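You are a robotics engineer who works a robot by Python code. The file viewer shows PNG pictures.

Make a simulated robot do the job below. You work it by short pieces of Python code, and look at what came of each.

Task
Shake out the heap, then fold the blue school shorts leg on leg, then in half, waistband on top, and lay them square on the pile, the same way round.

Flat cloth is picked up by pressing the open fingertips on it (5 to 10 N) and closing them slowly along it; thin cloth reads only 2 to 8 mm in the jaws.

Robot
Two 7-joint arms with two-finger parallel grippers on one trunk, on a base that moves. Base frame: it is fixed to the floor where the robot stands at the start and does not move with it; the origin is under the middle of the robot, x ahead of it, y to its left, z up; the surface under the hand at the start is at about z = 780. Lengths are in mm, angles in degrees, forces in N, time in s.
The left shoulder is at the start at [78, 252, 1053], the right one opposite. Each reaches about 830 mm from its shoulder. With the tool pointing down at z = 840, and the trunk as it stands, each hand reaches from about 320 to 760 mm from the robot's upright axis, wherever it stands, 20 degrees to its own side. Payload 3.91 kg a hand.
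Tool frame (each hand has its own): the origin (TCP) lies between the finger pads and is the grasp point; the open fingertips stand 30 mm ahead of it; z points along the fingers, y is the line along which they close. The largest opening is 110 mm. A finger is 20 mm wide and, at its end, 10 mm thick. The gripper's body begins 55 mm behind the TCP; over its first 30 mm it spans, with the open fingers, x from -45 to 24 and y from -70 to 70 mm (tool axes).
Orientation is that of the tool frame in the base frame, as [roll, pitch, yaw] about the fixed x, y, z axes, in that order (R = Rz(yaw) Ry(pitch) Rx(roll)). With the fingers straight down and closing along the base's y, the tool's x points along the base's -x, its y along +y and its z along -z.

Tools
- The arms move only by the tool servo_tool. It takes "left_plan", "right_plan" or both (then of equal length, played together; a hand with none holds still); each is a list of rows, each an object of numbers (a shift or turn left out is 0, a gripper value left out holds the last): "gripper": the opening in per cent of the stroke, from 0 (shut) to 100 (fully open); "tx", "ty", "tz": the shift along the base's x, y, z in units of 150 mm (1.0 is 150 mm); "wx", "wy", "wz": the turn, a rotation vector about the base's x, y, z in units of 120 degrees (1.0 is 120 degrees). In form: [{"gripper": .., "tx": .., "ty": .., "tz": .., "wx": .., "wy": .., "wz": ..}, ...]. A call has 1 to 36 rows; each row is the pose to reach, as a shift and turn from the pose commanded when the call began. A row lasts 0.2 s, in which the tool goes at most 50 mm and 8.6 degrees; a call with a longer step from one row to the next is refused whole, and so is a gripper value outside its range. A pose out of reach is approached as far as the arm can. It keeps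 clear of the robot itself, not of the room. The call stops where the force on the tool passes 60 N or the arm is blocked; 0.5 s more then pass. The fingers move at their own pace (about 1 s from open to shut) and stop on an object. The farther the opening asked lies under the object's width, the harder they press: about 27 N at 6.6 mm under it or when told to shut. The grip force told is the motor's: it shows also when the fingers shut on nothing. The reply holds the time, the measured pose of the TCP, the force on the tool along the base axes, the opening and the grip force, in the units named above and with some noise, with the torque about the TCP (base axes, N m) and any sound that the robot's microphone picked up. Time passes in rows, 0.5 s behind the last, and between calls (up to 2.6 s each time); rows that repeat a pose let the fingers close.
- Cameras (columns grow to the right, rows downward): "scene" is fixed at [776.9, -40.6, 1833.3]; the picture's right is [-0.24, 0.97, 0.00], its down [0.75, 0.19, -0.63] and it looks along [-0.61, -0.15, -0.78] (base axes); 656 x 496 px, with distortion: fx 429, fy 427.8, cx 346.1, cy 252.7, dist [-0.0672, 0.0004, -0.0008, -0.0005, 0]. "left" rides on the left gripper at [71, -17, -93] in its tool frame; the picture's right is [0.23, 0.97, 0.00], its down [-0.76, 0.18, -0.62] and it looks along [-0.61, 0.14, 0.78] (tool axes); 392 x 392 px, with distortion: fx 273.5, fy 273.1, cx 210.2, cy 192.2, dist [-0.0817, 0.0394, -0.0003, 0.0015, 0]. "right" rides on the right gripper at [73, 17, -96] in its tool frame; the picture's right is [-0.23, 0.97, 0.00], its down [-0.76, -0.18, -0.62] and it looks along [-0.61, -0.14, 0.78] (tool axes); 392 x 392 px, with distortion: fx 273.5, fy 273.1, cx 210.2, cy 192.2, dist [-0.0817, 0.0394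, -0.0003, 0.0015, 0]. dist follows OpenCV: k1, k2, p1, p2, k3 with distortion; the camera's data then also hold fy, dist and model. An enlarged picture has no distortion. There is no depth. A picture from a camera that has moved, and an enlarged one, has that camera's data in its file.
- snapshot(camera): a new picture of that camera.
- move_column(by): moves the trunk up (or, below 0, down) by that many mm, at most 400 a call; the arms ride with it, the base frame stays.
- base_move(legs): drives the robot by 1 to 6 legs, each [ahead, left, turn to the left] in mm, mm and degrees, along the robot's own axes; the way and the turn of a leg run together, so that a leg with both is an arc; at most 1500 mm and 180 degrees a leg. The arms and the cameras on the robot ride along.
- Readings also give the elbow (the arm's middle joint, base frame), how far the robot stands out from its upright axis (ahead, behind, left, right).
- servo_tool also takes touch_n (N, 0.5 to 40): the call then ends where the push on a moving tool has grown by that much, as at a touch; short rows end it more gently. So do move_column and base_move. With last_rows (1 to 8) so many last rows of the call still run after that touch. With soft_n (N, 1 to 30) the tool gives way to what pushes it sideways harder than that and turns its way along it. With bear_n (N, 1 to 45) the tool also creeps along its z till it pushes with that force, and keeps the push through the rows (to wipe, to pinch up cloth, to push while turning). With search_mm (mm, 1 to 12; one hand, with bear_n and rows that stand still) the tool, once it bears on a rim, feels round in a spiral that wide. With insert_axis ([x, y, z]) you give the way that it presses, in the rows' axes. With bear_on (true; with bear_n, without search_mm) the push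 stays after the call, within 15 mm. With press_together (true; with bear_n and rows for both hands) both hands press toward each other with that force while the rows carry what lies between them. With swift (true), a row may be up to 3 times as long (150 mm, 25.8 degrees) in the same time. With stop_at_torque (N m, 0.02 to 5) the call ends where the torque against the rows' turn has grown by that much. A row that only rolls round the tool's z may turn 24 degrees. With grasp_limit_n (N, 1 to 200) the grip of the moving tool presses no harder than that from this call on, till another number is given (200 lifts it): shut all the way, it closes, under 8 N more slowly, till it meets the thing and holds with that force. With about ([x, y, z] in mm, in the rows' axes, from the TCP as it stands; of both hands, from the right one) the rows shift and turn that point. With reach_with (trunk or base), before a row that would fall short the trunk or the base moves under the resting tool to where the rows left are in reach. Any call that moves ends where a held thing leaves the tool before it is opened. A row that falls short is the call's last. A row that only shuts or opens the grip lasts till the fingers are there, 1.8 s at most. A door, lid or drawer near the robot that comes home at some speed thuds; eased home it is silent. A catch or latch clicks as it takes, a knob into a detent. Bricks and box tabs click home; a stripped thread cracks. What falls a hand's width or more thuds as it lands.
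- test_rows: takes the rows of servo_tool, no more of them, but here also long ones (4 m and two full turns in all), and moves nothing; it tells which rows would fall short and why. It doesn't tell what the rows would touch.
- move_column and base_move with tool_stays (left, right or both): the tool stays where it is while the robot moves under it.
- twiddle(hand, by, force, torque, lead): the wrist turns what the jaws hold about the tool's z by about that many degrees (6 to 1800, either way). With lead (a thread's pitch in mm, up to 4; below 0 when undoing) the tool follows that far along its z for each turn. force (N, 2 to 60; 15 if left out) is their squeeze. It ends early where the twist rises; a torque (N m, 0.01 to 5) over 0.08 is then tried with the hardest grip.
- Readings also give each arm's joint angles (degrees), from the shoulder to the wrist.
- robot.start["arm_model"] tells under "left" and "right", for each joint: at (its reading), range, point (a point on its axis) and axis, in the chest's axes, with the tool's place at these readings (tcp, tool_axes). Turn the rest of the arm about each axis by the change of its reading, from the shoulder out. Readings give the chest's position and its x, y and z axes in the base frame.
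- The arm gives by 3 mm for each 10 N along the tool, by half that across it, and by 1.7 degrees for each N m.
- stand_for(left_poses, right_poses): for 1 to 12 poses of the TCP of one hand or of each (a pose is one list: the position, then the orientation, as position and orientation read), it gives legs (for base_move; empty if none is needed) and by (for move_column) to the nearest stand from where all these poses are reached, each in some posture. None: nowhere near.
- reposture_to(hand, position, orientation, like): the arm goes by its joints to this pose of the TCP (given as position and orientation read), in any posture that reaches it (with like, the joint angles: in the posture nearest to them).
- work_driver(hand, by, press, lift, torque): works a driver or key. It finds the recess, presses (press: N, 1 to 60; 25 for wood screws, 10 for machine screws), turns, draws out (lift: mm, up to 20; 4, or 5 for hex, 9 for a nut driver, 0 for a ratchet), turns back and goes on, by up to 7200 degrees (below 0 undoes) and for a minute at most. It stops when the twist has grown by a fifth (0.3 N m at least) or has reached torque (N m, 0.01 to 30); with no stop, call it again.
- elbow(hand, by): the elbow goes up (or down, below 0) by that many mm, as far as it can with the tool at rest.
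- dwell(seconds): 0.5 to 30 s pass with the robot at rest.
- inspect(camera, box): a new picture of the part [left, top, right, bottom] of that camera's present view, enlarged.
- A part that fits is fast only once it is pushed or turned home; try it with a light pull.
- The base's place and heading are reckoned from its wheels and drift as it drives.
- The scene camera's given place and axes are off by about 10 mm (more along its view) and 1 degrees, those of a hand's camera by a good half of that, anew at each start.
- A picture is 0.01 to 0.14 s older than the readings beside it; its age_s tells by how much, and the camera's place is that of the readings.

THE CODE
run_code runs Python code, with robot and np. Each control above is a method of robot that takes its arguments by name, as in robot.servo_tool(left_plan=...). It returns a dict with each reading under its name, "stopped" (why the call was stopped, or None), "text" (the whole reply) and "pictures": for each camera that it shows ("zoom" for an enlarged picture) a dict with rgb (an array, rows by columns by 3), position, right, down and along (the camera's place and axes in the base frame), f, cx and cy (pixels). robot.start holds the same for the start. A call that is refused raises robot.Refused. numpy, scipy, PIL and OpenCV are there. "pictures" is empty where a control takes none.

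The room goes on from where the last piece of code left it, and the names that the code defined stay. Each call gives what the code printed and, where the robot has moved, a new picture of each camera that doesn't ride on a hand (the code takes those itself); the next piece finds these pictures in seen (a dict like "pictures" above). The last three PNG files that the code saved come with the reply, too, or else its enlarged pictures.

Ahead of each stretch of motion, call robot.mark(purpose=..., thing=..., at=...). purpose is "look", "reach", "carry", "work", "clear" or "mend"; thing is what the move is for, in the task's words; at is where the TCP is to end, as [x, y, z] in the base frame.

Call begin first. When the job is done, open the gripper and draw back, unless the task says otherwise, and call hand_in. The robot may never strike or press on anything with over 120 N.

Request:
begin()

```text
The code runs in /workdir/runs/start0.
t: 0.0
left_position: [431.7, -30.9, 1053.8]
left_orientation: [179.5, -0.2, -179.8]
left_contact_force: [0.0, 0.0, 0.0]
left_torque: [0.0, 0.0, 0.0]
left_width: 110.2
left_grasp_force: 0.2
left_joint angles: [147.8, 7.9, -86.0, 90.7, -64.8, 97.1, -94.6]
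left_elbow: [379.9, 268.0, 1196.0]
right_position: [351.1, -459.2, 1096.6]
right_orientation: [-179.6, 0.2, 179.9]
right_contact_force: [0.0, 0.0, 0.0]
right_torque: [0.0, 0.0, 0.0]
right_width: 110.2
right_grasp_force: 0.0
right_joint angles: [49.5, 122.0, 2.5, 110.8, 126.0, -96.9, 19.1]
right_elbow: [55.9, -534.0, 1232.0]
trunk travel left (down, up): [-315.0, 199.0]
robot x, y, heading: [1.9, 0.2, 0.1]
stands out: [480.0, 310.0, 320.0, 610.0]
chest position: [61.5, -0.0, 1063.7]
chest axes: [[0.8406, 0.0, -0.5417], [0.0, 1.0, 0.0], [0.5417, 0.0, 0.8406]]
at 0 s; pictures: scene
```

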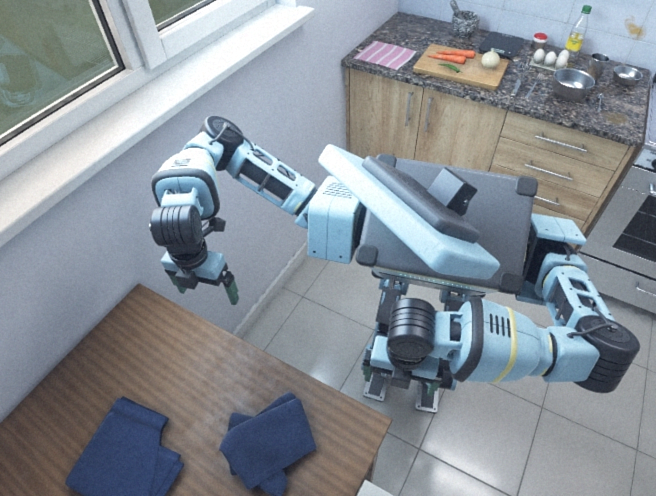

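```python
from PIL import Image
import cv2
print(robot.start.keys())
def save(p,name,scale=1):
    im=Image.fromarray(np.asarray(p['rgb']).astype(np.uint8))
    if scale!=1: im=im.resize((int(im.width*scale),int(im.height*scale)),Image.LANCZOS)
    im.save(name)
z=robot.inspect(camera='scene',box=[40,340,400,496])
print(z['text'])
save(z['pictures']['zoom'],'z.png')
l=robot.snapshot(camera='left'); r=robot.snapshot(camera='right')
print(l['text'])
print({k:v for k,v in l['pictures']['left'].items() if k!='rgb'})
print({k:v for k,v in z['pictures']['zoom'].items() if k!='rgb'})
save(l['pictures']['left'],'l.png',2);save(r['pictures']['right'],'r.png',2)
```

```text
dict_keys(['stopped', 'text', 't', 'left_position', 'left_orientation', 'left_contact_force', 'left_torque', 'left_width', 'left_grasp_force', 'left_joint angles', 'left_elbow', 'right_position', 'right_orientation', 'right_contact_force', 'right_torque', 'right_width', 'right_grasp_force', 'right_joint angles', 'right_elbow', 'trunk travel left (down, up)', 'robot x, y, heading', 'stands out', 'chest position', 'chest axes', 'pictures', 'arm_model'])
1.72 times; it has an f, cx and cy of its own
taken
{'position': array([ 361.1,  -48.1, 1147.4]), 'right': array([-0.2308,  0.973 ,  0.0084]), 'down': array([0.7646, 0.176 , 0.62  ]), 'along': array([ 0.6017,  0.1496, -0.7845]), 'f': 273.5, 'cx': 210.2, 'cy': 192.2, 'fy': 273.1, 'dist': array([-0.0817,  0.0394, -0.0003,  0.0015,  0.    ]), 'model': 'radial', 'age_s': 0.051}
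{'position': array([ 776.9,  -40.6, 1833.3]), 'right': array([-0.2449,  0.9696,  0.    ]), 'down': array([ 0.7542,  0.1905, -0.6284]), 'along': array([-0.6093, -0.1539, -0.7779]), 'f': 736.6, 'cx': 560.9, 'cy': 5.8, 'age_s': 0.064}
at 0 s; pictures: z.png, l.png, r.png
```

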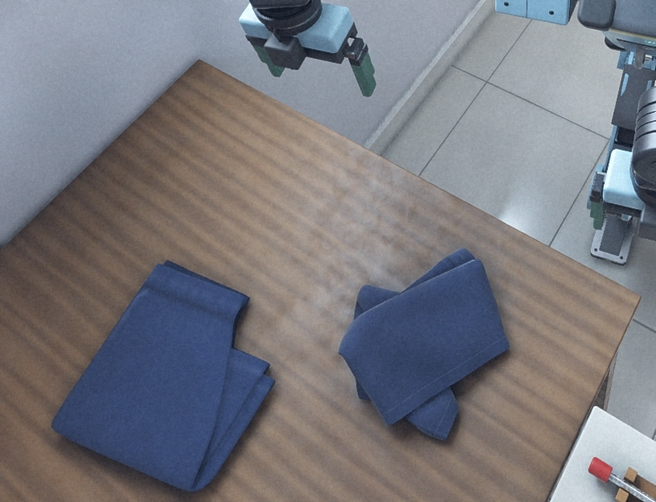

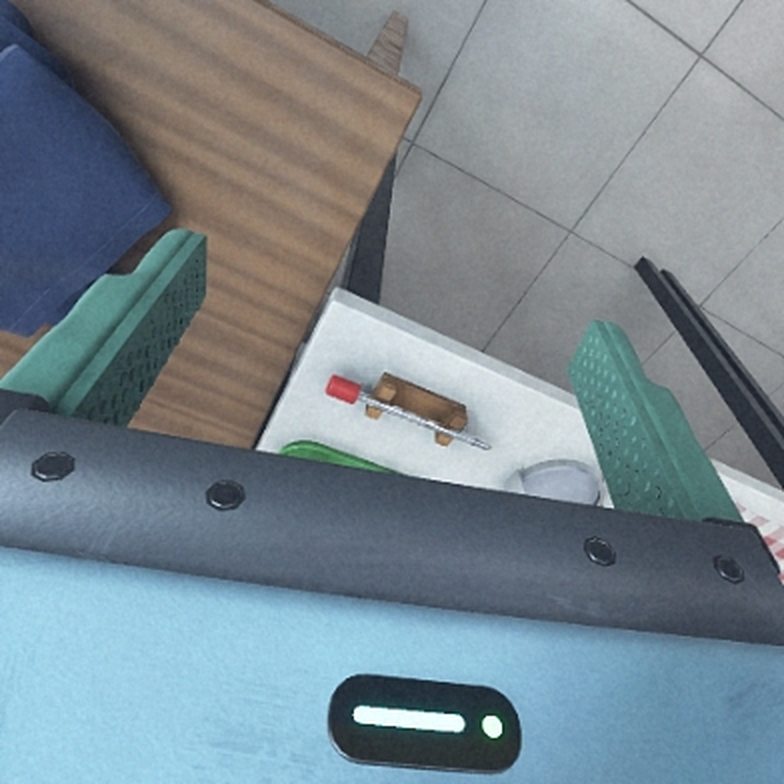

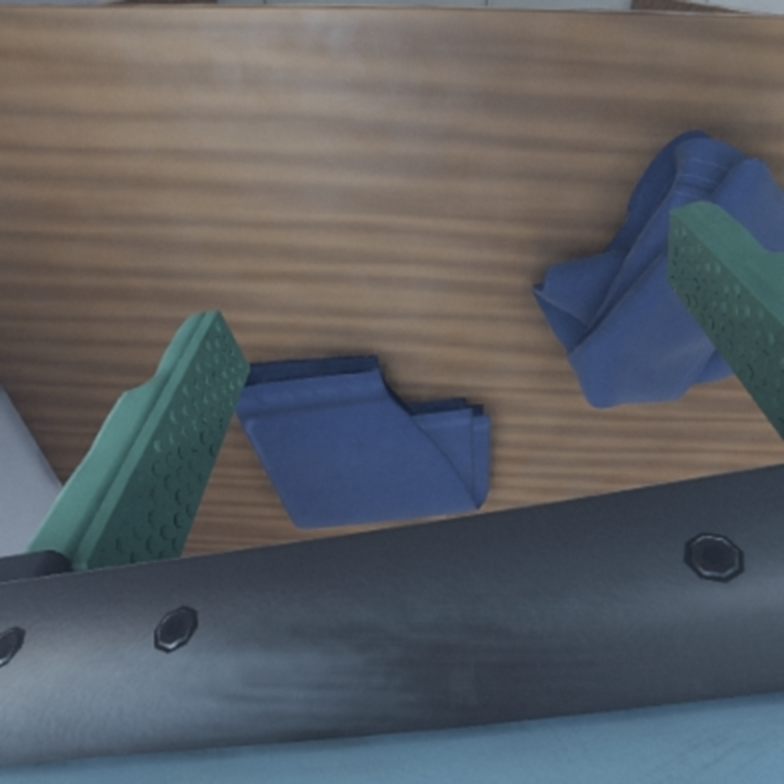

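```python
def proj(p,P):
    P=np.asarray(P,float); d=P-np.asarray(p['position'])
    x=d@np.asarray(p['right']); y=d@np.asarray(p['down']); z=d@np.asarray(p['along'])
    zz=np.where(z>1,z,np.nan)
    x=x/zz;y=y/zz
    if p.get('dist') is not None:
        k1,k2,p1,p2,k3=p['dist']; r2=x*x+y*y
        r2=np.where(r2<2.0,r2,np.nan)
        f=1+k1*r2+k2*r2*r2+k3*r2**3
        x,y=x*f+2*p1*x*y+p2*(r2+2*x*x), y*f+p1*(r2+2*y*y)+2*p2*x*y
    return np.stack([p['f']*x+p['cx'],p.get('fy',p['f'])*y+p['cy']],-1)
def ray(p,u,v):
    K=np.array([[p['f'],0,p['cx']],[0,p.get('fy',p['f']),p['cy']],[0,0,1]])
    d=np.asarray(p['dist'],float) if p.get('dist') is not None else np.zeros(5)
    x,y=cv2.undistortPoints(np.array([[[u,v]]],float),K,d)[0,0]
    r=x*np.asarray(p['right'])+y*np.asarray(p['down'])+np.asarray(p['along'])
    return r/np.linalg.norm(r)
def unproj(p,u,v,z=780):
    r=ray(p,u,v); o=np.asarray(p['position']); return o+r*(z-o[2])/r[2]
def ortho(p,x0=200,x1=950,y0=-950,y1=150,z=780,s=1.0,grid=50):
    # picture up = +x, picture left = +y
    xs=np.arange(x1,x0,-1/s); ys=np.arange(y1,y0,-1/s)
    X,Y=np.meshgrid(xs,ys,indexing='ij')
    uv=proj(p,np.stack([X,Y,np.full_like(X,z)],-1)); uv=np.nan_to_num(uv,nan=-100).astype(np.float32)
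    im=cv2.remap(np.ascontiguousarray(p['rgb']).astype(np.uint8),uv[...,0],uv[...,1],cv2.INTER_CUBIC)
    if grid:
        ov=im.copy()
        for x in range(int(np.ceil(x0/grid))*grid,int(x1),grid):
            r=int(round((x1-x)*s)); cv2.line(ov,(0,r),(im.shape[1],r),(255,255,0),1)
        for y in range(int(np.ceil(y0/grid))*grid,int(y1),grid):
            c=int(round((y1-y)*s)); cv2.line(ov,(c,0),(c,im.shape[0]),(255,255,0),1)
        im=cv2.addWeighted(im,0.8,ov,0.2,0)
        for x in range(int(np.ceil(x0/grid))*grid,int(x1),grid):
            r=int(round((x1-x)*s)); cv2.putText(im,str(x),(2,r-2),0,0.4,(255,255,0),1)
        for y in range(int(np.ceil(y0/grid))*grid,int(y1),grid):
            c=int(round((y1-y)*s)); cv2.putText(im,str(y),(c+2,12),0,0.35,(255,255,0),1)
    return im
def sv(a,n): Image.fromarray(a).save(n)
S0=robot.start['pictures']['scene']; L0=l['pictures']['left']; R0=r['pictures']['right']; Z0=z['pictures']['zoom']
sv(ortho(S0),'o1.png'); sv(ortho(L0),'o2.png'); sv(ortho(R0),'o3.png')
```

```text
at 0 s; pictures: o1.png, o2.png, o3.png
```

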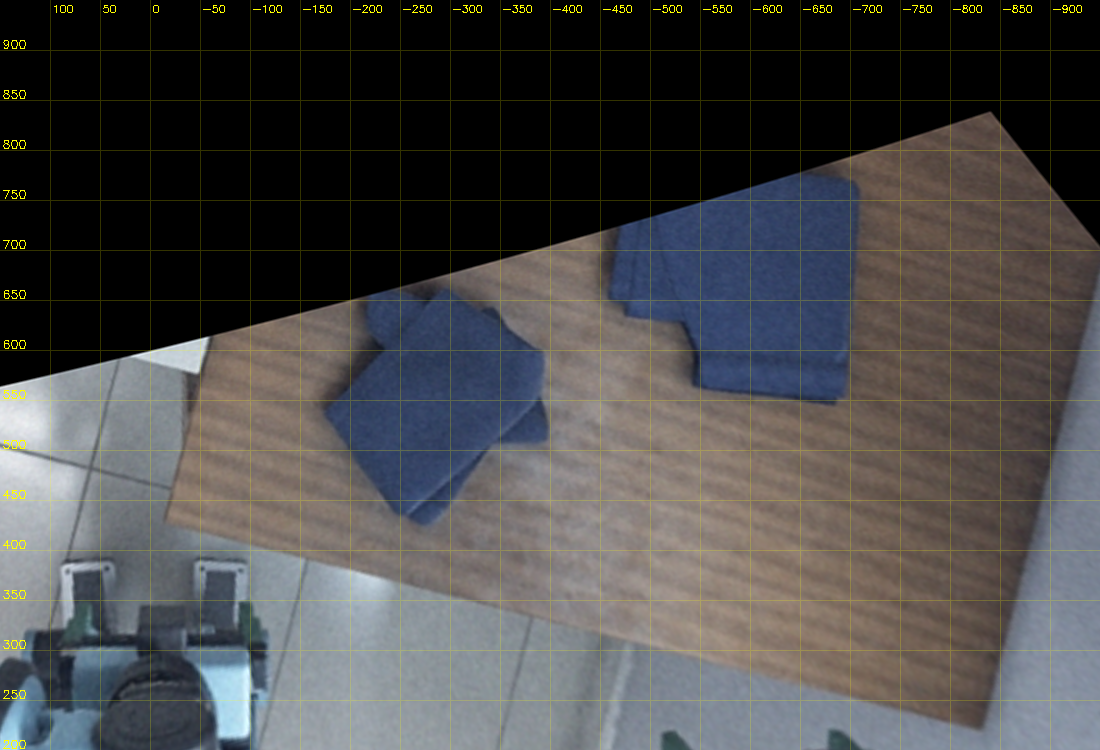

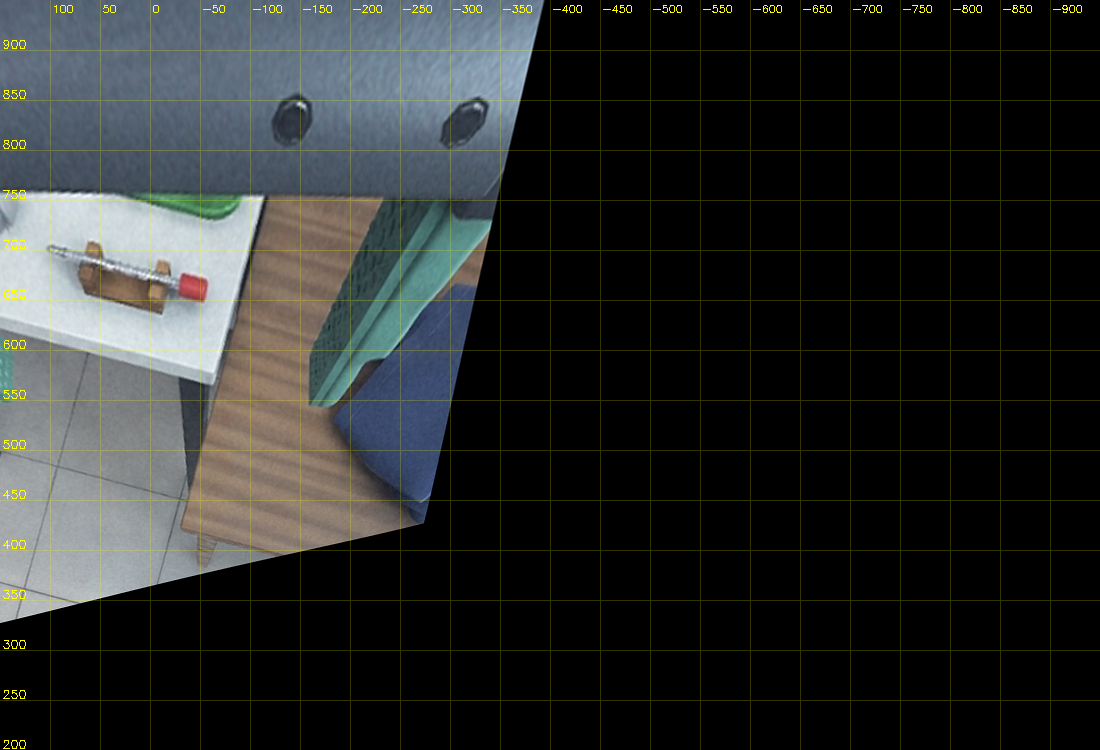

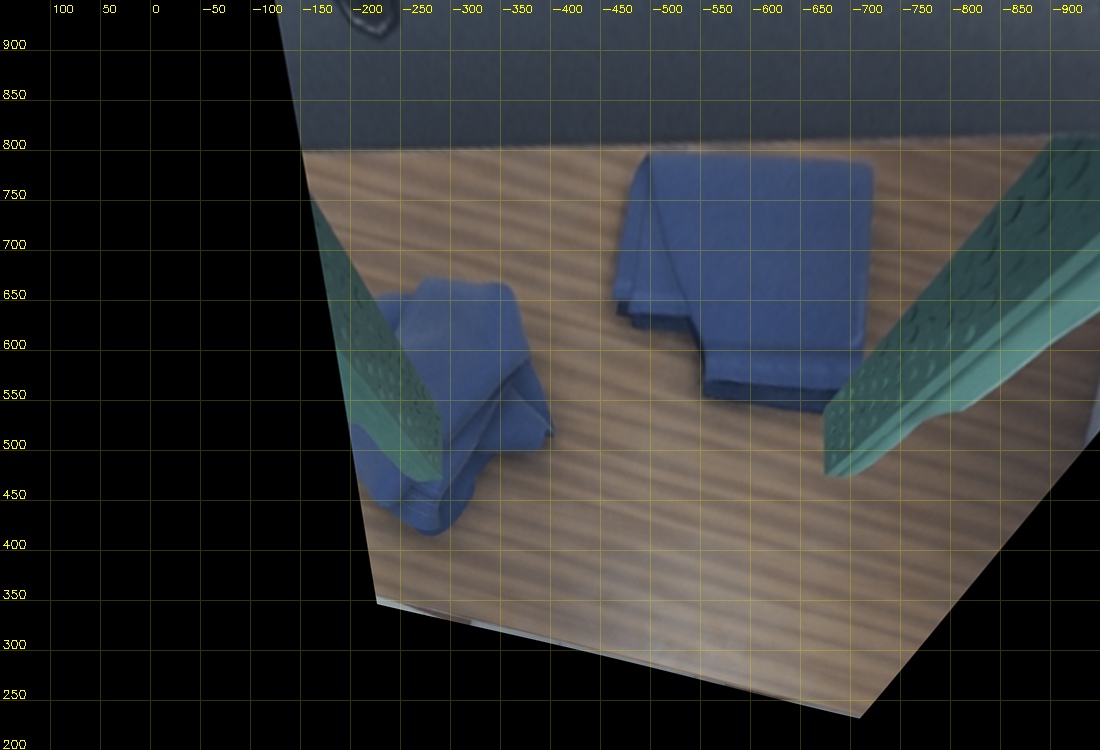

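```python
def enh(a,g=1.0,lo=None,hi=None):
    a=np.asarray(a).astype(np.float32)
    lo=np.percentile(a,0.5) if lo is None else lo; hi=np.percentile(a,99.5) if hi is None else hi
    return (np.clip((a-lo)/(hi-lo),0,1)**g*255).astype(np.uint8)
z1=robot.inspect(camera='scene',box=[200,380,340,496])['pictures']['zoom']
z2=robot.inspect(camera='scene',box=[55,385,200,496])['pictures']['zoom']
z3=robot.inspect(camera='right',box=[255,50,392,220])['pictures']['zoom']
for i,p in enumerate([z1,z2,z3]):
    a=enh(p['rgb'],0.8); print(a.shape); sv(cv2.resize(a,None,fx=1.5,fy=1.5,interpolation=cv2.INTER_CUBIC),f'z{i}.png')
for uv in [(235,335),(310,250)]: print('floor',unproj(S0,*uv,0))
for uv in [(140,283),(391,418),(0,418),(372,478)]: print('table',unproj(S0,*uv,780))
```

```text
(502, 656, 3)
(502, 656, 3)
(392, 392, 3)
floor [ -36.59751183 -794.17835428    0.        ]
floor [-6.28846592e+02 -6.01344052e+02  2.27373675e-13]
table [ 219.91986998 -825.40770317  780.        ]
table [426.7848158  -16.54629922 780.        ]
table [ 687.06203305 -962.47860131  780.        ]
table [570.47584896 -32.58192682 780.        ]
at 0 s; pictures: z0.png, z1.png, z2.png
```

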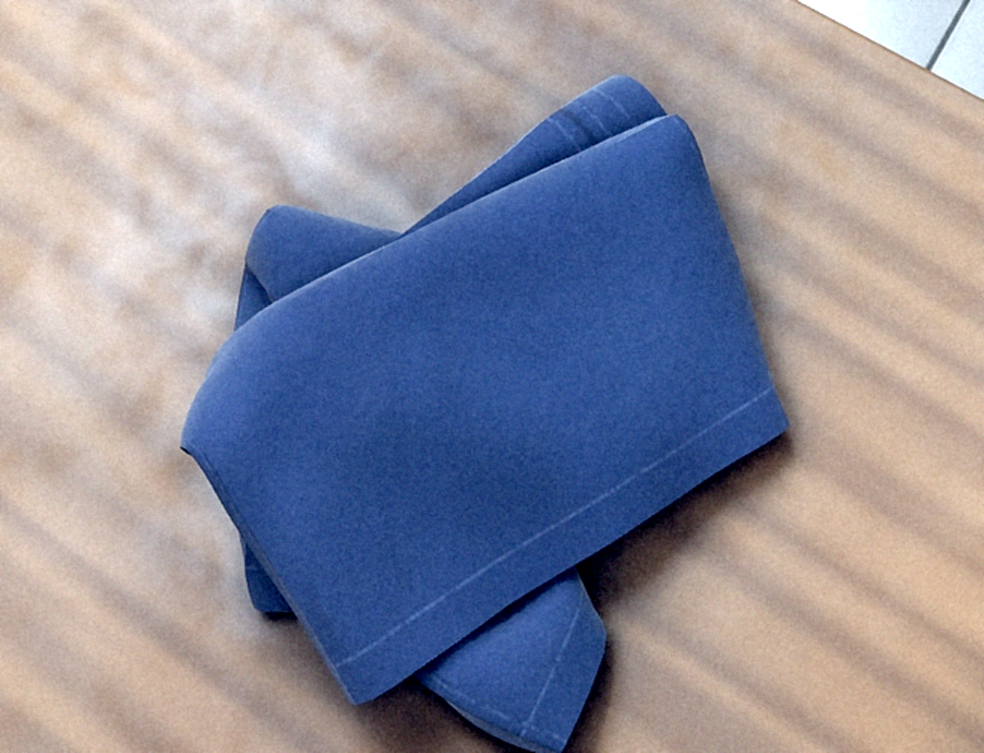

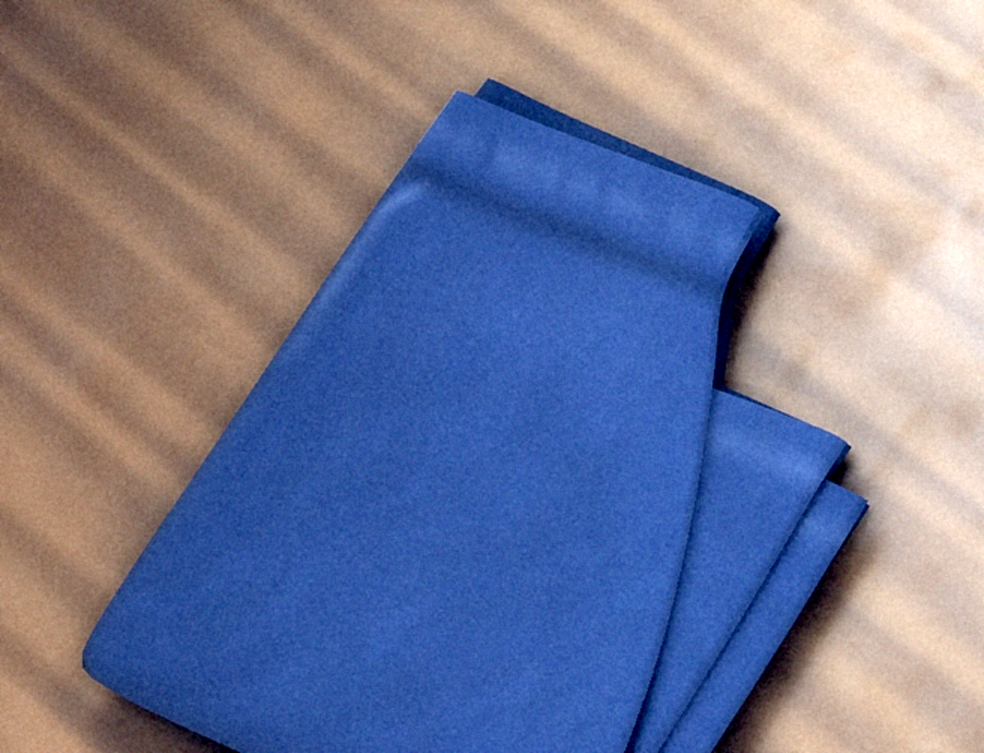

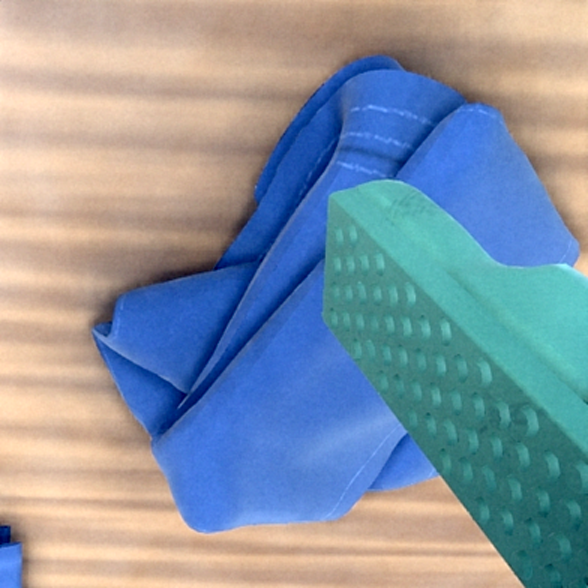

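```python
import pprint
pprint.pprint(robot.start['arm_model'])
def tri(obs):
    A=np.zeros((3,3));b=np.zeros(3)
    for p,u,v in obs:
        r=ray(p,u,v);M=np.eye(3)-np.outer(r,r);A+=M;b+=M@np.asarray(p['position'])
    X=np.linalg.solve(A,b)
    e=[np.linalg.norm(np.cross(X-np.asarray(p['position']),ray(p,u,v))) for p,u,v in obs]
    return np.round(X,1),np.round(e,1)
z4=robot.inspect(camera='right',box=[110,150,260,290])['pictures']['zoom']
sv(cv2.resize(enh(z4['rgb'],0.8),None,fx=2,fy=2,interpolation=cv2.INTER_CUBIC),'z4.png')
z5=robot.inspect(camera='scene',box=[0,0,340,300])['pictures']['zoom']
save(z5,'z5.png',1.3)
z6=robot.inspect(camera='scene',box=[300,230,560,450])['pictures']['zoom']
save(z6,'z6.png',1.3)
for zz in (900,1000,1100):
    print(zz,unproj(S0,0,245,zz),unproj(S0,312,18,zz))
```

```text
{'left': {'at': [147.8, 7.86, -86.04, 90.71, -64.79, 97.09, -94.56],
          'axis': [[0.0, -1.0, 0.0],
                   [-0.8462, 0.0, 0.5328],
                   [-0.5278, -0.1368, -0.8383],
                   [0.8492, -0.0685, -0.5236],
                   [-0.0077, 0.9898, -0.1419],
                   [0.8394, 0.0835, 0.537],
                   [-0.5383, -0.008, 0.8427]],
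          'point': [[20.0, 182.0, 0.0],
                    [20.0, 252.0, 0.0],
                    [72.7, 265.7, 83.7],
                    [196.1, 267.9, 283.5],
                    [212.7, 174.3, 322.7],
                    [214.3, -32.5, 352.3],
                    [243.9, -32.0, 306.0]],
          'range': [[-66.0, 170.0],
                    [-23.0, 147.0],
                    [-147.0, 147.0],
                    [2.0, 144.0],
                    [-164.0, 164.0],
                    [-115.0, 115.0],
                    [-172.0, 172.0]],
          'slides': [False, False, False, False, False, False, False],
          'tcp': [316.6, -31.0, 192.2],
          'tool_axes': [[-0.8427, -0.0041, -0.5383],
                        [-0.0077, 1.0, 0.0045],
                        [0.5383, 0.008, -0.8427]]},
 'right': {'at': [49.5, 122.01, 2.51, 110.8, 125.99, -96.9, 19.07],
           'axis': [[0.0, -1.0, 0.0],
                    [-0.6494, 0.0, -0.7604],
                    [-0.4031, -0.8479, 0.3443],
                    [-0.6726, 0.5296, 0.5169],
                    [0.7233, 0.3228, 0.6104],
                    [0.2686, -0.9459, 0.182],
                    [0.5447, -0.0066, -0.8386]],
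           'point': [[20.0, -182.0, 0.0],
                     [20.0, -252.0, 0.0],
                     [-20.2, -336.7, 34.4],
                     [-95.5, -533.5, 138.1],
                     [-29.1, -525.3, 216.1],
                     [122.0, -457.9, 343.6],
                     [151.9, -458.2, 297.5]],
           'range': [[-66.0, 170.0],
                     [-23.0, 147.0],
                     [-147.0, 147.0],
                     [2.0, 144.0],
                     [-164.0, 164.0],
                     [-115.0, 115.0],
                     [-172.0, 172.0]],
           'slides': [False, False, False, False, False, False, False],
           'tcp': [225.5, -459.1, 184.3],
           'tool_axes': [[-0.8386, 0.0025, -0.5447],
                         [0.0057, 1.0, -0.0042],
                         [0.5447, -0.0066, -0.8386]]}}
900 [  270.49496603 -1231.4283871    900.        ] [-1439.03513542  -783.27858338   900.        ]
1000 [  324.75458608 -1103.83507444  1000.        ] [-1201.60503412  -703.70303603  1000.        ]
1100 [ 379.01420614 -976.24176177 1100.        ] [-964.17493282 -624.12748869 1100.        ]
at 0 s; pictures: z4.png, z5.png, z6.png
```

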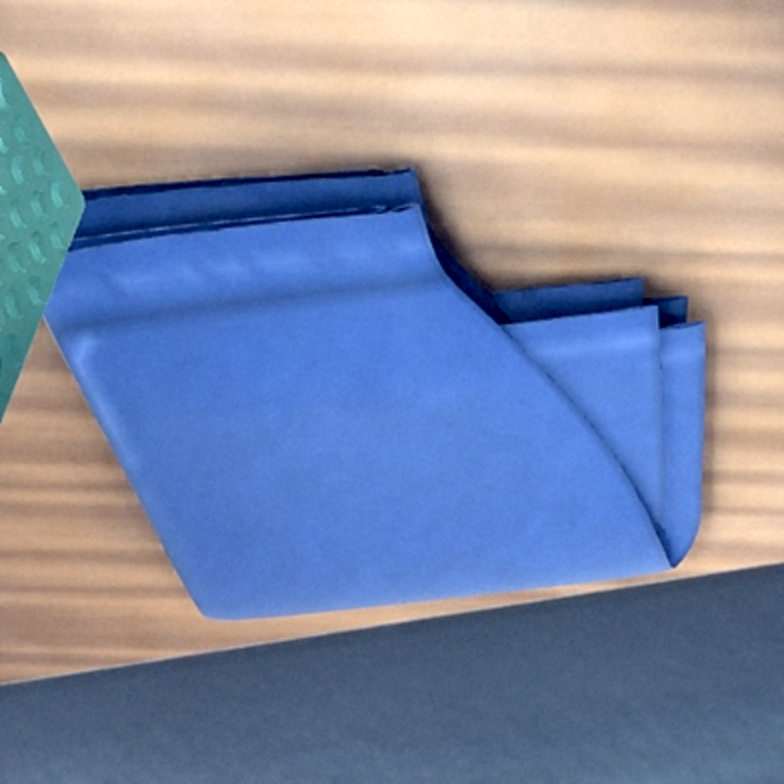

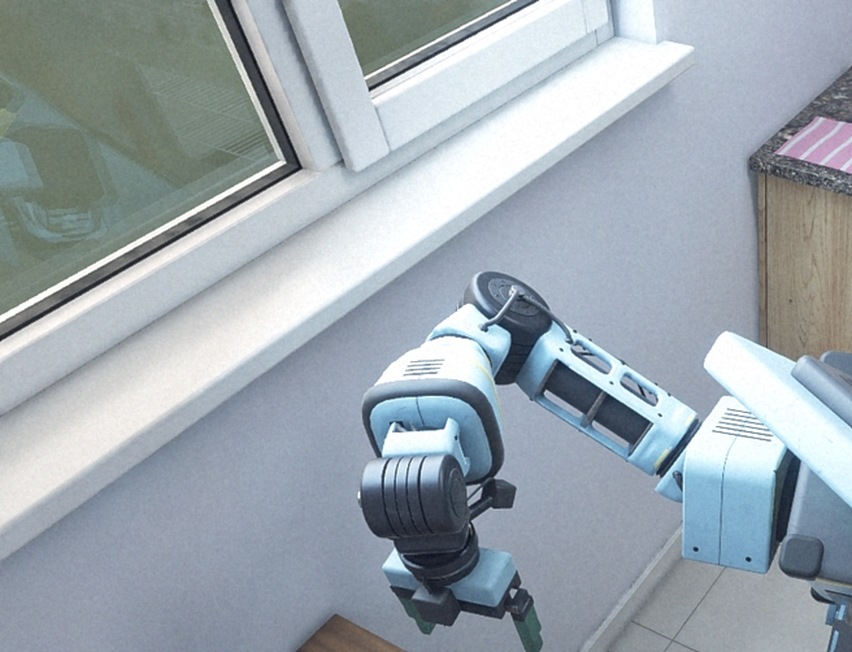

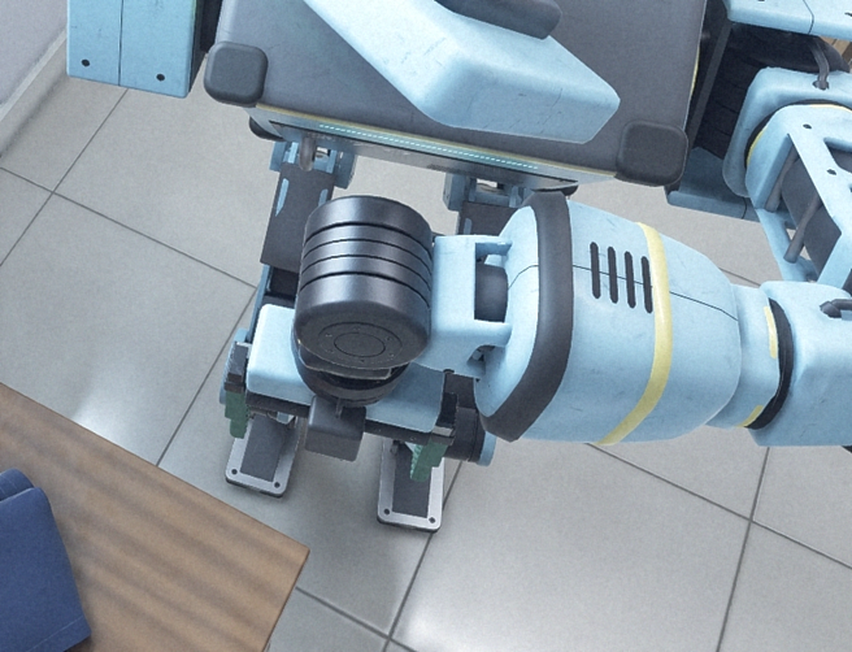

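```python
TH=np.radians(-14.3); TO=np.array([425.,-20.])
EU=np.array([np.cos(TH),np.sin(TH)]); EV=np.array([-np.sin(TH),np.cos(TH)])
def toT(P):
    P=np.asarray(P,float); d=P[:2]-TO; return np.round(np.r_[d@EU,d@EV,P[2:]],1)
def fromT(u,v,z=None):
    p=TO+u*EU+v*EV
    return p if z is None else np.r_[p,z]
for n,a,b in [('wb left',(762,207),(418,207)),('wb left low',(779,213),(414,170)),('hem1',(851,446),(659,306)),('hem2',(868,500),(705,321)),('fold right',(85,662),(205,617))]:
    X,e=tri([(z2,a[0]/1.5,a[1]/1.5),(z4,b[0]/2,b[1]/2)]); print(n,X,e,toT(X))
print('wb right',unproj(z2,457/1.5,92/1.5,805),toT(unproj(z2,457/1.5,92/1.5,805)))
print('fold left',unproj(z4,676/2,566/2,800),toT(unproj(z4,676/2,566/2,800)))
# table corner seen by scene and left
print('corner',tri([(Z0,640,297),(L0,421/2,91/2)]))
# heap
for n,a,b in [('leg fold near',(678,116),(470,104)),('leg fold far',(183,447),(152,442)),('hem far',(358,702),(340,517)),('tip',(246,264),(93,327)),('wb',(620,77),(395,68))]:
    X,e=tri([(z1,a[0]/1.5,a[1]/1.5),(z3,b[0]/1.5,b[1]/1.5)]); print(n,X,e,toT(X))
print(tri([(z1,788/1.5,428/1.5),(L0,172/2,209/2)]))
```

```text
wb left [ 566.1 -549.4  785.9] [3.4 3.4] [ 267.5 -478.1  785.9]
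wb left low [ 562.7 -551.   766.7] [3.7 3.7] [ 264.6 -480.5  766.7]
hem1 [ 636.4 -473.7  781.9] [2.7 2.7] [ 316.9 -387.4  781.9]
hem2 [ 651.1 -458.6  779.1] [1.7 1.7] [ 327.4 -369.2  779.1]
fold right [ 767.5 -705.3  791.1] [7.5 7.5] [ 501.2 -579.5  791.1]
wb right [ 558.86848011 -677.04375342  805.        ] [ 292.  -603.6  805. ]
fold left [ 772.69732838 -493.44075456  800.        ] [ 453.9 -372.9  800. ]
corner (array([423.9, -21.7, 758.1]), array([7.8, 7.8]))
leg fold near [ 439.2 -244.2  796.4] [2. 2.] [  69.1 -213.7  796.4]
leg fold far [ 597.6 -384.1  780.4] [6.2 6.2] [ 257.2 -310.2  780.4]
hem far [ 661.9 -285.2  795.9] [5.2 5.2] [ 295.1 -198.5  795.9]
tip [ 527.5 -401.4  759.4] [0.3 0.3] [ 193.5 -344.3  759.4]
wb [ 423.8 -272.5  784.2] [4.9 4.9] [  61.2 -245.   784.2]
(array([ 534.6, -177.9,  774.5]), array([6., 6.]))
at 0 s; pictures: none, as the robot has not moved
```

```python
a=robot.inspect(camera='right',box=[300,58,380,138])['pictures']['zoom']
b=robot.inspect(camera='right',box=[260,110,340,190])['pictures']['zoom']
c=robot.inspect(camera='left',box=[0,0,110,170])['pictures']['zoom']
def bl(p,g=0.8):
    a=np.asarray(p['rgb']).astype(np.float32)
    m=(a[...,2]>a[...,0]*1.25)&(a[...,2]>a[...,1]*1.1)
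    hi=np.percentile(a[...,2][m],99.5)*1.05 if m.sum()>100 else 255
    a=cv2.GaussianBlur(a,(0,0),0.7)
    return (np.clip(a/hi,0,1)**g*255).astype(np.uint8)
for i,p in enumerate([a,b,c]): sv(cv2.resize(bl(p,1.0),None,fx=2,fy=2,interpolation=cv2.INTER_CUBIC),f'z{i}.png')
```

```text
at 0 s; pictures: z0.png, z1.png, z2.png
```

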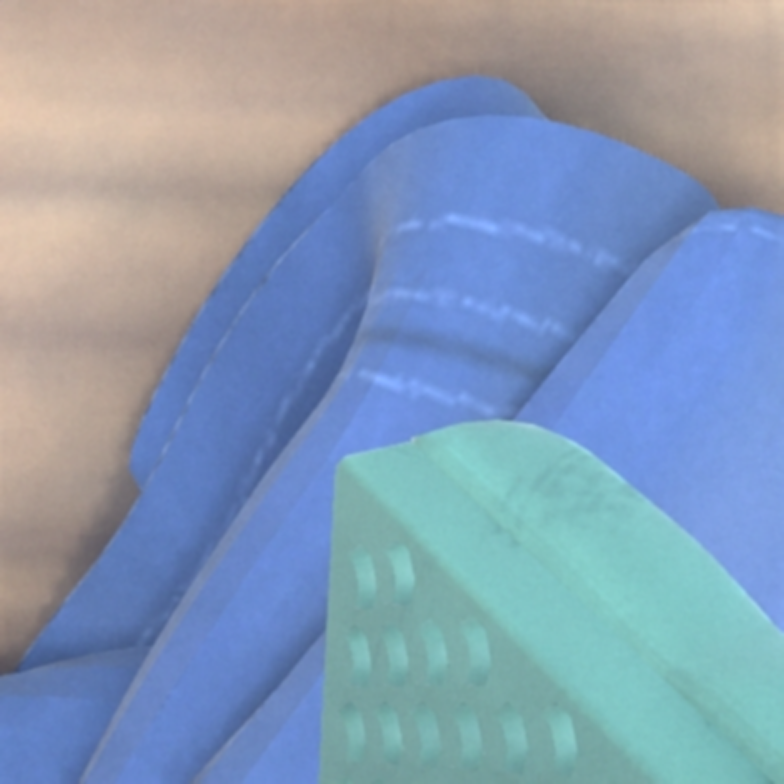

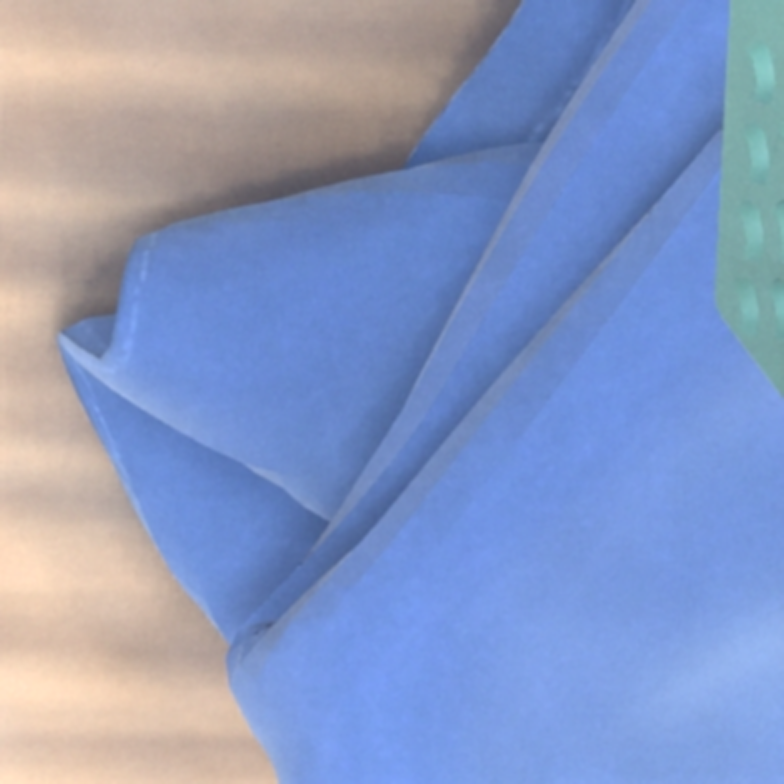

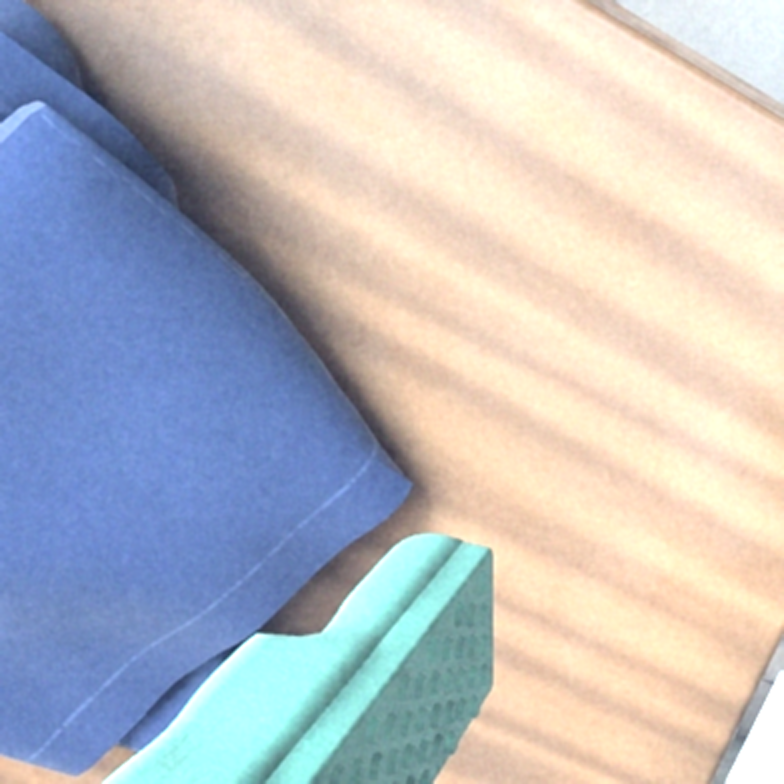

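```python
from scipy.spatial.transform import Rotation as Rot, Slerp
from scipy.interpolate import PchipInterpolator
ST=dict(robot.start)
def upd(r):
    for k,v in r.items():
        if k not in('pictures',): ST[k]=v
    return r
def pos(h): return np.array(ST[h+'_position'],float)
def rot(h): return Rot.from_euler('xyz',ST[h+'_orientation'],degrees=True)
DOWN=Rot.from_matrix(np.diag([-1.,1,-1]))
def ori(yaw,tilt=0,tdir=None):
    # yaw: heading of the hand (camera looks that way); tilt: fingers lean toward heading tdir
    tdir=yaw if tdir is None else tdir
    ax=np.array([np.sin(np.radians(tdir)),-np.cos(np.radians(tdir)),0])
    return Rot.from_rotvec(ax*np.radians(tilt))*Rot.from_euler('z',yaw,degrees=True)*DOWN
def eul(R): return [float(x) for x in R.as_euler('xyz',degrees=True)]
def row(h,P,R,g=None,P0=None,R0=None):
    P0=pos(h) if P0 is None else P0; R0=rot(h) if R0 is None else R0
    d=(np.asarray(P)-P0)/150; w=np.degrees((R*R0.inv()).as_rotvec())/120
    o=dict(tx=float(d[0]),ty=float(d[1]),tz=float(d[2]),wx=float(w[0]),wy=float(w[1]),wz=float(w[2]))
    if g is not None: o['gripper']=float(np.clip(g,0,100))
    return o
def path(way,step=42,dstep=7.5,n=None,ease=True):
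    # way: {hand:[(P,R,g),...]} same number of points for each hand
    hs=list(way); K=len(way[hs[0]]); PP={};RR={};GG={}
    for h in hs:
        PP[h]=[pos(h)];RR[h]=[rot(h)];GG[h]=[None]
        for P,R,g in way[h]:
            PP[h].append(PP[h][-1] if P is None else np.asarray(P,float)); RR[h].append(RR[h][-1] if R is None else R); GG[h].append(g)
    seg=[max(max(np.linalg.norm(PP[h][k+1]-PP[h][k])/step,np.degrees((RR[h][k+1]*RR[h][k].inv()).magnitude())/dstep,0.05) for h in hs) for k in range(K)]
    T=np.r_[0,np.cumsum(seg)]
    fp={h:PchipInterpolator(T,np.array(PP[h])) for h in hs}; fr={h:Slerp(T,Rot.concatenate(RR[h])) for h in hs}
    tt=np.linspace(0,T[-1],400); c=np.zeros(399)
    for h in hs:
        c=np.maximum(c,np.linalg.norm(np.diff(fp[h](tt),axis=0),axis=1)/step)
        Rr=fr[h](tt); c=np.maximum(c,np.degrees((Rr[1:]*Rr[:-1].inv()).magnitude())/dstep)
    C=np.r_[0,np.cumsum(c+1e-9)]
    if n is None: n=int(np.ceil(C[-1]+(1.0 if ease and C[-1]>1.5 else 0)))
    n=max(n,1); w=np.ones(n)
    if ease and n>=3: w[0]=0.55; w[-1]=0.45
    ts=np.clip(np.interp(np.cumsum(w)/w.sum()*C[-1],C,tt),0,T[-1])
    out={}
    for h in hs:
        rows=[]
        for t in ts:
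            k=min(np.searchsorted(T,t-1e-9),K); k=max(k,1)
            rows.append(row(h,fp[h](t),fr[h](t),GG[h][k]))
        out[h+'_plan']=rows
    return out
def brief(r):
    print('t',r.get('t'),'stopped',r.get('stopped'))
    for h in('left','right'):
        if h+'_position' in r: print(h,np.round(r[h+'_position'],1),'T',toT(r[h+'_position']),'o',r[h+'_orientation'],'F',r[h+'_contact_force'],'w',r[h+'_width'],'g',r[h+'_grasp_force'],'elb',toT(r[h+'_elbow']),'q',r[h+'_joint angles'])
    known=('t:','left_','right_','trunk travel','robot x','stands out','chest')
    for ln in r['text'].split('\n'):
        if not ln.startswith(known): print('  >',ln)
def run(pl,**kw):
    r=upd(robot.servo_tool(**pl,**kw)); brief(r); return r
def test(pl):
    r=robot.test_rows(**pl); print(r['text']); return r
pl=path({'right':[([350,-210,1030],ori(25),None)],'left':[([350,130,1030],ori(-25),None)]})
print(len(pl['left_plan'])); test(pl)
def P6(P,R): return [float(x) for x in P]+eul(R)
print(robot.stand_for(left_poses=[P6(fromT(470,-420,830),ori(-20))],right_poses=[P6(fromT(505,-560,830),ori(-20))])['text'])
print(robot.stand_for(left_poses=[P6(fromT(430,-50,810),ori(-20)),P6(fromT(40,-50,810),ori(-20))],right_poses=[P6(fromT(440,-320,810),ori(-20)),P6(fromT(50,-430,810),ori(-20))])['text'])
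```

```text
8
every row is in reach
legs: [[300.0, -450.0, 0.0], [0.0, 0.0, -15.0]]
by: 100.0
legs: [[150.0, -450.0, 0.0]]
by: 0.0
at 0 s; pictures: scene
```

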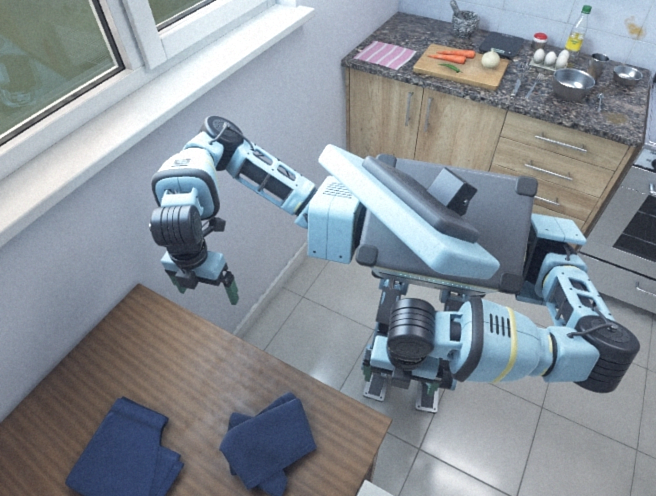

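```python
from scipy.optimize import least_squares
AM=robot.start['arm_model']
def _rod(a,t):
    K=np.array([[0,-a[2],a[1]],[a[2],0,-a[0]],[-a[1],a[0],0]]);return np.eye(3)+np.sin(t)*K+(1-np.cos(t))*K@K
def fk(h,q):
    m=AM[h];R=np.eye(3);p=np.zeros(3);pts=[]
    for i in range(7):
        a=np.array(m['axis'][i]);a/=np.linalg.norm(a);c=np.array(m['point'][i])
        pts.append(R@c+p)
        Ri=_rod(a,np.radians(q[i]-m['at'][i]));pi=c-Ri@c
        p=R@pi+p;R=R@Ri
    return R@np.array(m['tcp'])+p,R@np.array(m['tool_axes']).T,pts
CH0=(np.array(ST['chest position'])-np.array([1.9,0.2,0]),np.array(ST['chest axes']).T)
def chest(stand=None,dz=0):
    if stand is None: return np.array(ST['chest position'])+[0,0,dz],np.array(ST['chest axes']).T
    Rz=Rot.from_euler('z',stand[2],degrees=True).as_matrix()
    return Rz@CH0[0]+np.array([stand[0],stand[1],dz]),Rz@CH0[1]
def ik(h,P,R,ch,q0=None,tries=1):
    c,A=ch;Pc=A.T@(np.asarray(P)-c);Rc=A.T@R.as_matrix();rg=np.array(AM[h]['range']);lo,hi=rg[:,0]+3,rg[:,1]-3
    q0=np.array(ST[h+'_joint angles'] if q0 is None else q0,float);best=None
    for t in range(tries):
        qs=np.clip(q0,lo+.1,hi-.1) if t==0 else np.random.uniform(lo,hi)
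        def f(q):
            p,Rr,_=fk(h,q);M=Rr@Rc.T
            return np.r_[p-Pc,200*Rot.from_matrix(M).as_rotvec(),0.01*(q-qs)]
        s=least_squares(f,qs,bounds=(lo,hi),max_nfev=60);e=np.linalg.norm(s.fun[:6])
        if best is None or e<best[0]: best=(e,s.x)
        if e<1:break
    return best[0],np.round(best[1]),toT(A@fk(h,best[1])[2][3]+c)
print(np.linalg.norm(np.array(AM['left']['point'][3])-AM['left']['point'][1]),np.linalg.norm(np.array(AM['left']['point'][5])-AM['left']['point'][3]),np.linalg.norm(np.array(AM['left']['point'][5])-AM['left']['tcp']))
for su,sv_,hd in [(-280,-170,-20),(-230,-200,-20),(-170,-230,-30)]:
    stand=np.r_[fromT(su,sv_),hd];ch=chest(stand);print('stand',stand)
    for h,u,v in [('left',430,-50),('left',40,-50),('left',430,-320),('left',470,-420),('right',440,-320),('right',50,-430),('right',50,-50),('right',505,-560)]:
        print(' ',h,u,v,[np.round(ik(h,fromT(u,v,810),ori(-15,t),ch,tries=2)[0]) for t in(0,20,35)],ik(h,fromT(u,v,810),ori(-15,0),ch)[1:])
```

```text
334.12014306234215 308.714819858069 189.99881578578328
stand [ 111.68576304 -115.57295078  -20.        ]
  left 430 -50 [np.float64(0.0), np.float64(0.0), np.float64(0.0)] (array([ 122.,   13., -102.,   39.,  -81.,   82., -149.]), array([ 154.8,   83.8, 1040.3]))
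  left 40 -50 [np.float64(11.0), np.float64(49.0), np.float64(68.0)] (array([ 121.,   42., -101.,  141.,  -98.,   84.,  -75.]), array([ 107.5,  244.2, 1037. ]))
  left 430 -320 [np.float64(62.0), np.float64(25.0), np.float64(3.0)] (array([ 117.,  -20.,  -90.,   14.,  -94.,   74., -140.]), array([ 106.6,  -98.2, 1024.8]))
  left 470 -420 [np.float64(131.0), np.float64(101.0), np.float64(82.0)] (array([ 117.,  -20.,  -90.,   21.,  -97.,   61., -133.]), array([ 106.1,  -98.2, 1019.8]))
  right 440 -320 [np.float64(74.0), np.float64(37.0), np.float64(0.0)] (array([-63., 144.,  88.,  84.,  83., -58.,  45.]), array([  37.8, -627.4, 1023. ]))
  right 50 -430 [np.float64(0.0), np.float64(37.0), np.float64(69.0)] (array([-16., 143.,  29., 138.,  91., -45.,  79.]), array([ -25.2, -637. , 1216.1]))
  right 50 -50 [np.float64(204.0), np.float64(206.0), np.float64(0.0)] (array([-63., 144.,  81., 135.,  74., -51.,  96.]), array([  37.2, -627.6, 1019.3]))
  right 505 -560 [np.float64(77.0), np.float64(40.0), np.float64(11.0)] (array([-63., 144.,  90.,  55.,  86., -62.,  15.]), array([  38. , -627.4, 1024.4]))
stand [ 152.72657923 -156.99337336  -20.        ]
  left 430 -50 [np.float64(0.0), np.float64(0.0), np.float64(0.0)] (array([ 124.,   27., -103.,   66.,  -84.,   79., -137.]), array([ 191.3,  138.2, 1054. ]))
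  left 40 -50 [np.float64(52.0), np.float64(90.0), np.float64(103.0)] (array([117.,  42., -99., 141., -93.,  88., -76.]), array([ 153.3,  218.7, 1019.9]))
  left 430 -320 [np.float64(19.0), np.float64(0.0), np.float64(0.0)] (array([ 118.,  -20.,  -90.,   15.,  -93.,   82., -140.]), array([ 156.7, -128.2, 1025.3]))
  left 470 -420 [np.float64(88.0), np.float64(57.0), np.float64(39.0)] (array([ 117.,  -20.,  -90.,   23.,  -96.,   69., -132.]), array([ 156.4, -128.2, 1022.2]))
  right 440 -320 [np.float64(133.0), np.float64(105.0), np.float64(89.0)] (array([-63., 144.,  88.,  91.,  83., -61.,  51.]), array([  87.8, -657.4, 1022.9]))
  right 50 -430 [np.float64(25.0), np.float64(72.0), np.float64(103.0)] (array([-56., 128.,  75., 141.,  85., -82.,  84.]), array([  24.5, -723.5, 1050.4]))
  right 50 -50 [np.float64(229.0), np.float64(235.0), np.float64(133.0)] (array([-63., 144.,  80., 140.,  72., -48., 102.]), array([  87.1, -657.7, 1018.5]))
  right 505 -560 [np.float64(88.0), np.float64(0.0), np.float64(0.0)] (array([-63., 144.,  90.,  60.,  86., -68.,  20.]), array([  88.1, -657.4, 1025.6]))
stand [ 203.45755273 -200.88378606  -30.        ]
  left 430 -50 [np.float64(0.0), np.float64(0.0), np.float64(0.0)] (array([ 128.,   56., -106.,   99.,  -89.,   78., -123.]), array([ 242.6,  187.1, 1063.1]))
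  left 40 -50 [np.float64(130.0), np.float64(149.0), np.float64(135.0)] (array([ 109.,   50., -101.,  141.,  -88.,   90.,  -74.]), array([253.5, 159.6, 989.4]))
  left 430 -320 [np.float64(0.0), np.float64(0.0), np.float64(0.0)] (array([ 125.,   15., -103.,   71.,  -84.,   79., -110.]), array([ 303.8,  -44.3, 1058. ]))
  left 470 -420 [np.float64(4.0), np.float64(0.0), np.float64(0.0)] (array([ 119.,  -19., -101.,   11.,  -82.,   84., -136.]), array([ 228.6, -220.2, 1025.5]))
  right 440 -320 [np.float64(0.0), np.float64(0.0), np.float64(100.0)] (array([-63., 144.,  86., 105.,  80., -52.,  56.]), array([  63.4, -735.7, 1021.8]))
  right 50 -430 [np.float64(31.0), np.float64(79.0), np.float64(99.0)] (array([-63., 144.,  82., 141.,  84., -86.,  90.]), array([  63. , -735.7, 1019.6]))
  right 50 -50 [np.float64(102.0), np.float64(71.0), np.float64(52.0)] (array([-63., 144.,  76., 141.,  79., -39.,  89.]), array([  62.3, -736. , 1016.8]))
  right 505 -560 [np.float64(32.0), np.float64(85.0), np.float64(33.0)] (array([-63., 144.,  89.,  79.,  84., -62.,  29.]), array([  63.6, -735.7, 1023.4]))
at 0 s; pictures: none, as the robot has not moved
```

```python
ch=chest()
for P,R in [([350,-190,1010],ori(45)),([380,-190,1010],ori(45))]:
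    print(ik('right',P,R,ch,q0=[125,30,100,125,85,-85,110]))
    print(ik('left',[P[0],150,1010],ori(-45),ch))
stand=np.r_[fromT(-270,-190),-20];print(stand)
ch=chest(stand)
QR=[125,30,100,100,85,-85,110]
for h,u,v in [('left',430,-50),('left',40,-50),('left',430,-320),('right',440,-320),('right',50,-430),('right',50,-250),('right',50,-50),('right',505,-560)]:
    print(' ',h,u,v,[float(np.round(ik(h,fromT(u,v,810),ori(-15,t),ch,q0=QR if h=='right' else None)[0])) for t in(-15,0,20,35)],ik(h,fromT(u,v,810),ori(-15,0),ch,q0=QR if h=='right' else None)[1:])
```

```text
(np.float64(226.09904180575148), array([ 143.,  -20.,   80.,  141., -123., -112.,  169.]), array([  -8.8, -152.9, 1171.2]))
(np.float64(0.002266055263290745), array([ 140.,   42.,  -77.,  130.,  -65.,   99., -133.]), array([-205.9,  434.3, 1136.8]))
(np.float64(238.45807453368187), array([167., -20., 125., 141., -94., -86., 169.]), array([ -66.4, -162.6, 1264.3]))
(np.float64(0.002230737523313932), array([ 139.,   41.,  -79.,  125.,  -67.,  100., -138.]), array([-202.3,  432. , 1135.2]))
[ 116.4359401  -137.42325553  -20.        ]
  left 430 -50 [12.0, 0.0, 0.0, 0.0] (array([ 122.,   18., -102.,   47.,  -82.,   81., -146.]), array([ 162.2,   96.8, 1044.8]))
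  left 40 -50 [0.0, 24.0, 64.0, 84.0] (array([118.,  45., -99., 141., -97.,  86., -79.]), array([ 106.3,  240.6, 1027.3]))
  left 430 -320 [78.0, 47.0, 10.0, 0.0] (array([ 118.,  -20.,  -90.,   13.,  -94.,   76., -142.]), array([ 116.7, -118.2, 1025.4]))
  right 440 -320 [75.0, 51.0, 49.0, 71.0] (array([127., -20., 144.,  24.,  48.,  71., 169.]), array([ 108.7, -383.5, 1053.8]))
  right 50 -430 [112.0, 222.0, 196.0, 174.0] (array([167.,  40., 144., 141., -69., -39., 169.]), array([ -50.6, -693.3, 1205.7]))
  right 50 -250 [249.0, 325.0, 295.0, 279.0] (array([ 120.,  -20.,  144.,  141.,  -62., -112.,  169.]), array([ 106.4, -383.3, 1014.3]))
  right 50 -50 [508.0, 458.0, 439.0, 430.0] (array([ 121.,  -20.,  144.,  141.,  -75., -112.,  169.]), array([ 106.8, -383.3, 1017.4]))
  right 505 -560 [102.0, 67.0, 22.0, 0.0] (array([121.,  -1., 129.,  11.,  53.,  69., 167.]), array([ 110.1, -499.2, 1025. ]))
at 0 s; pictures: none, as the robot has not moved
```

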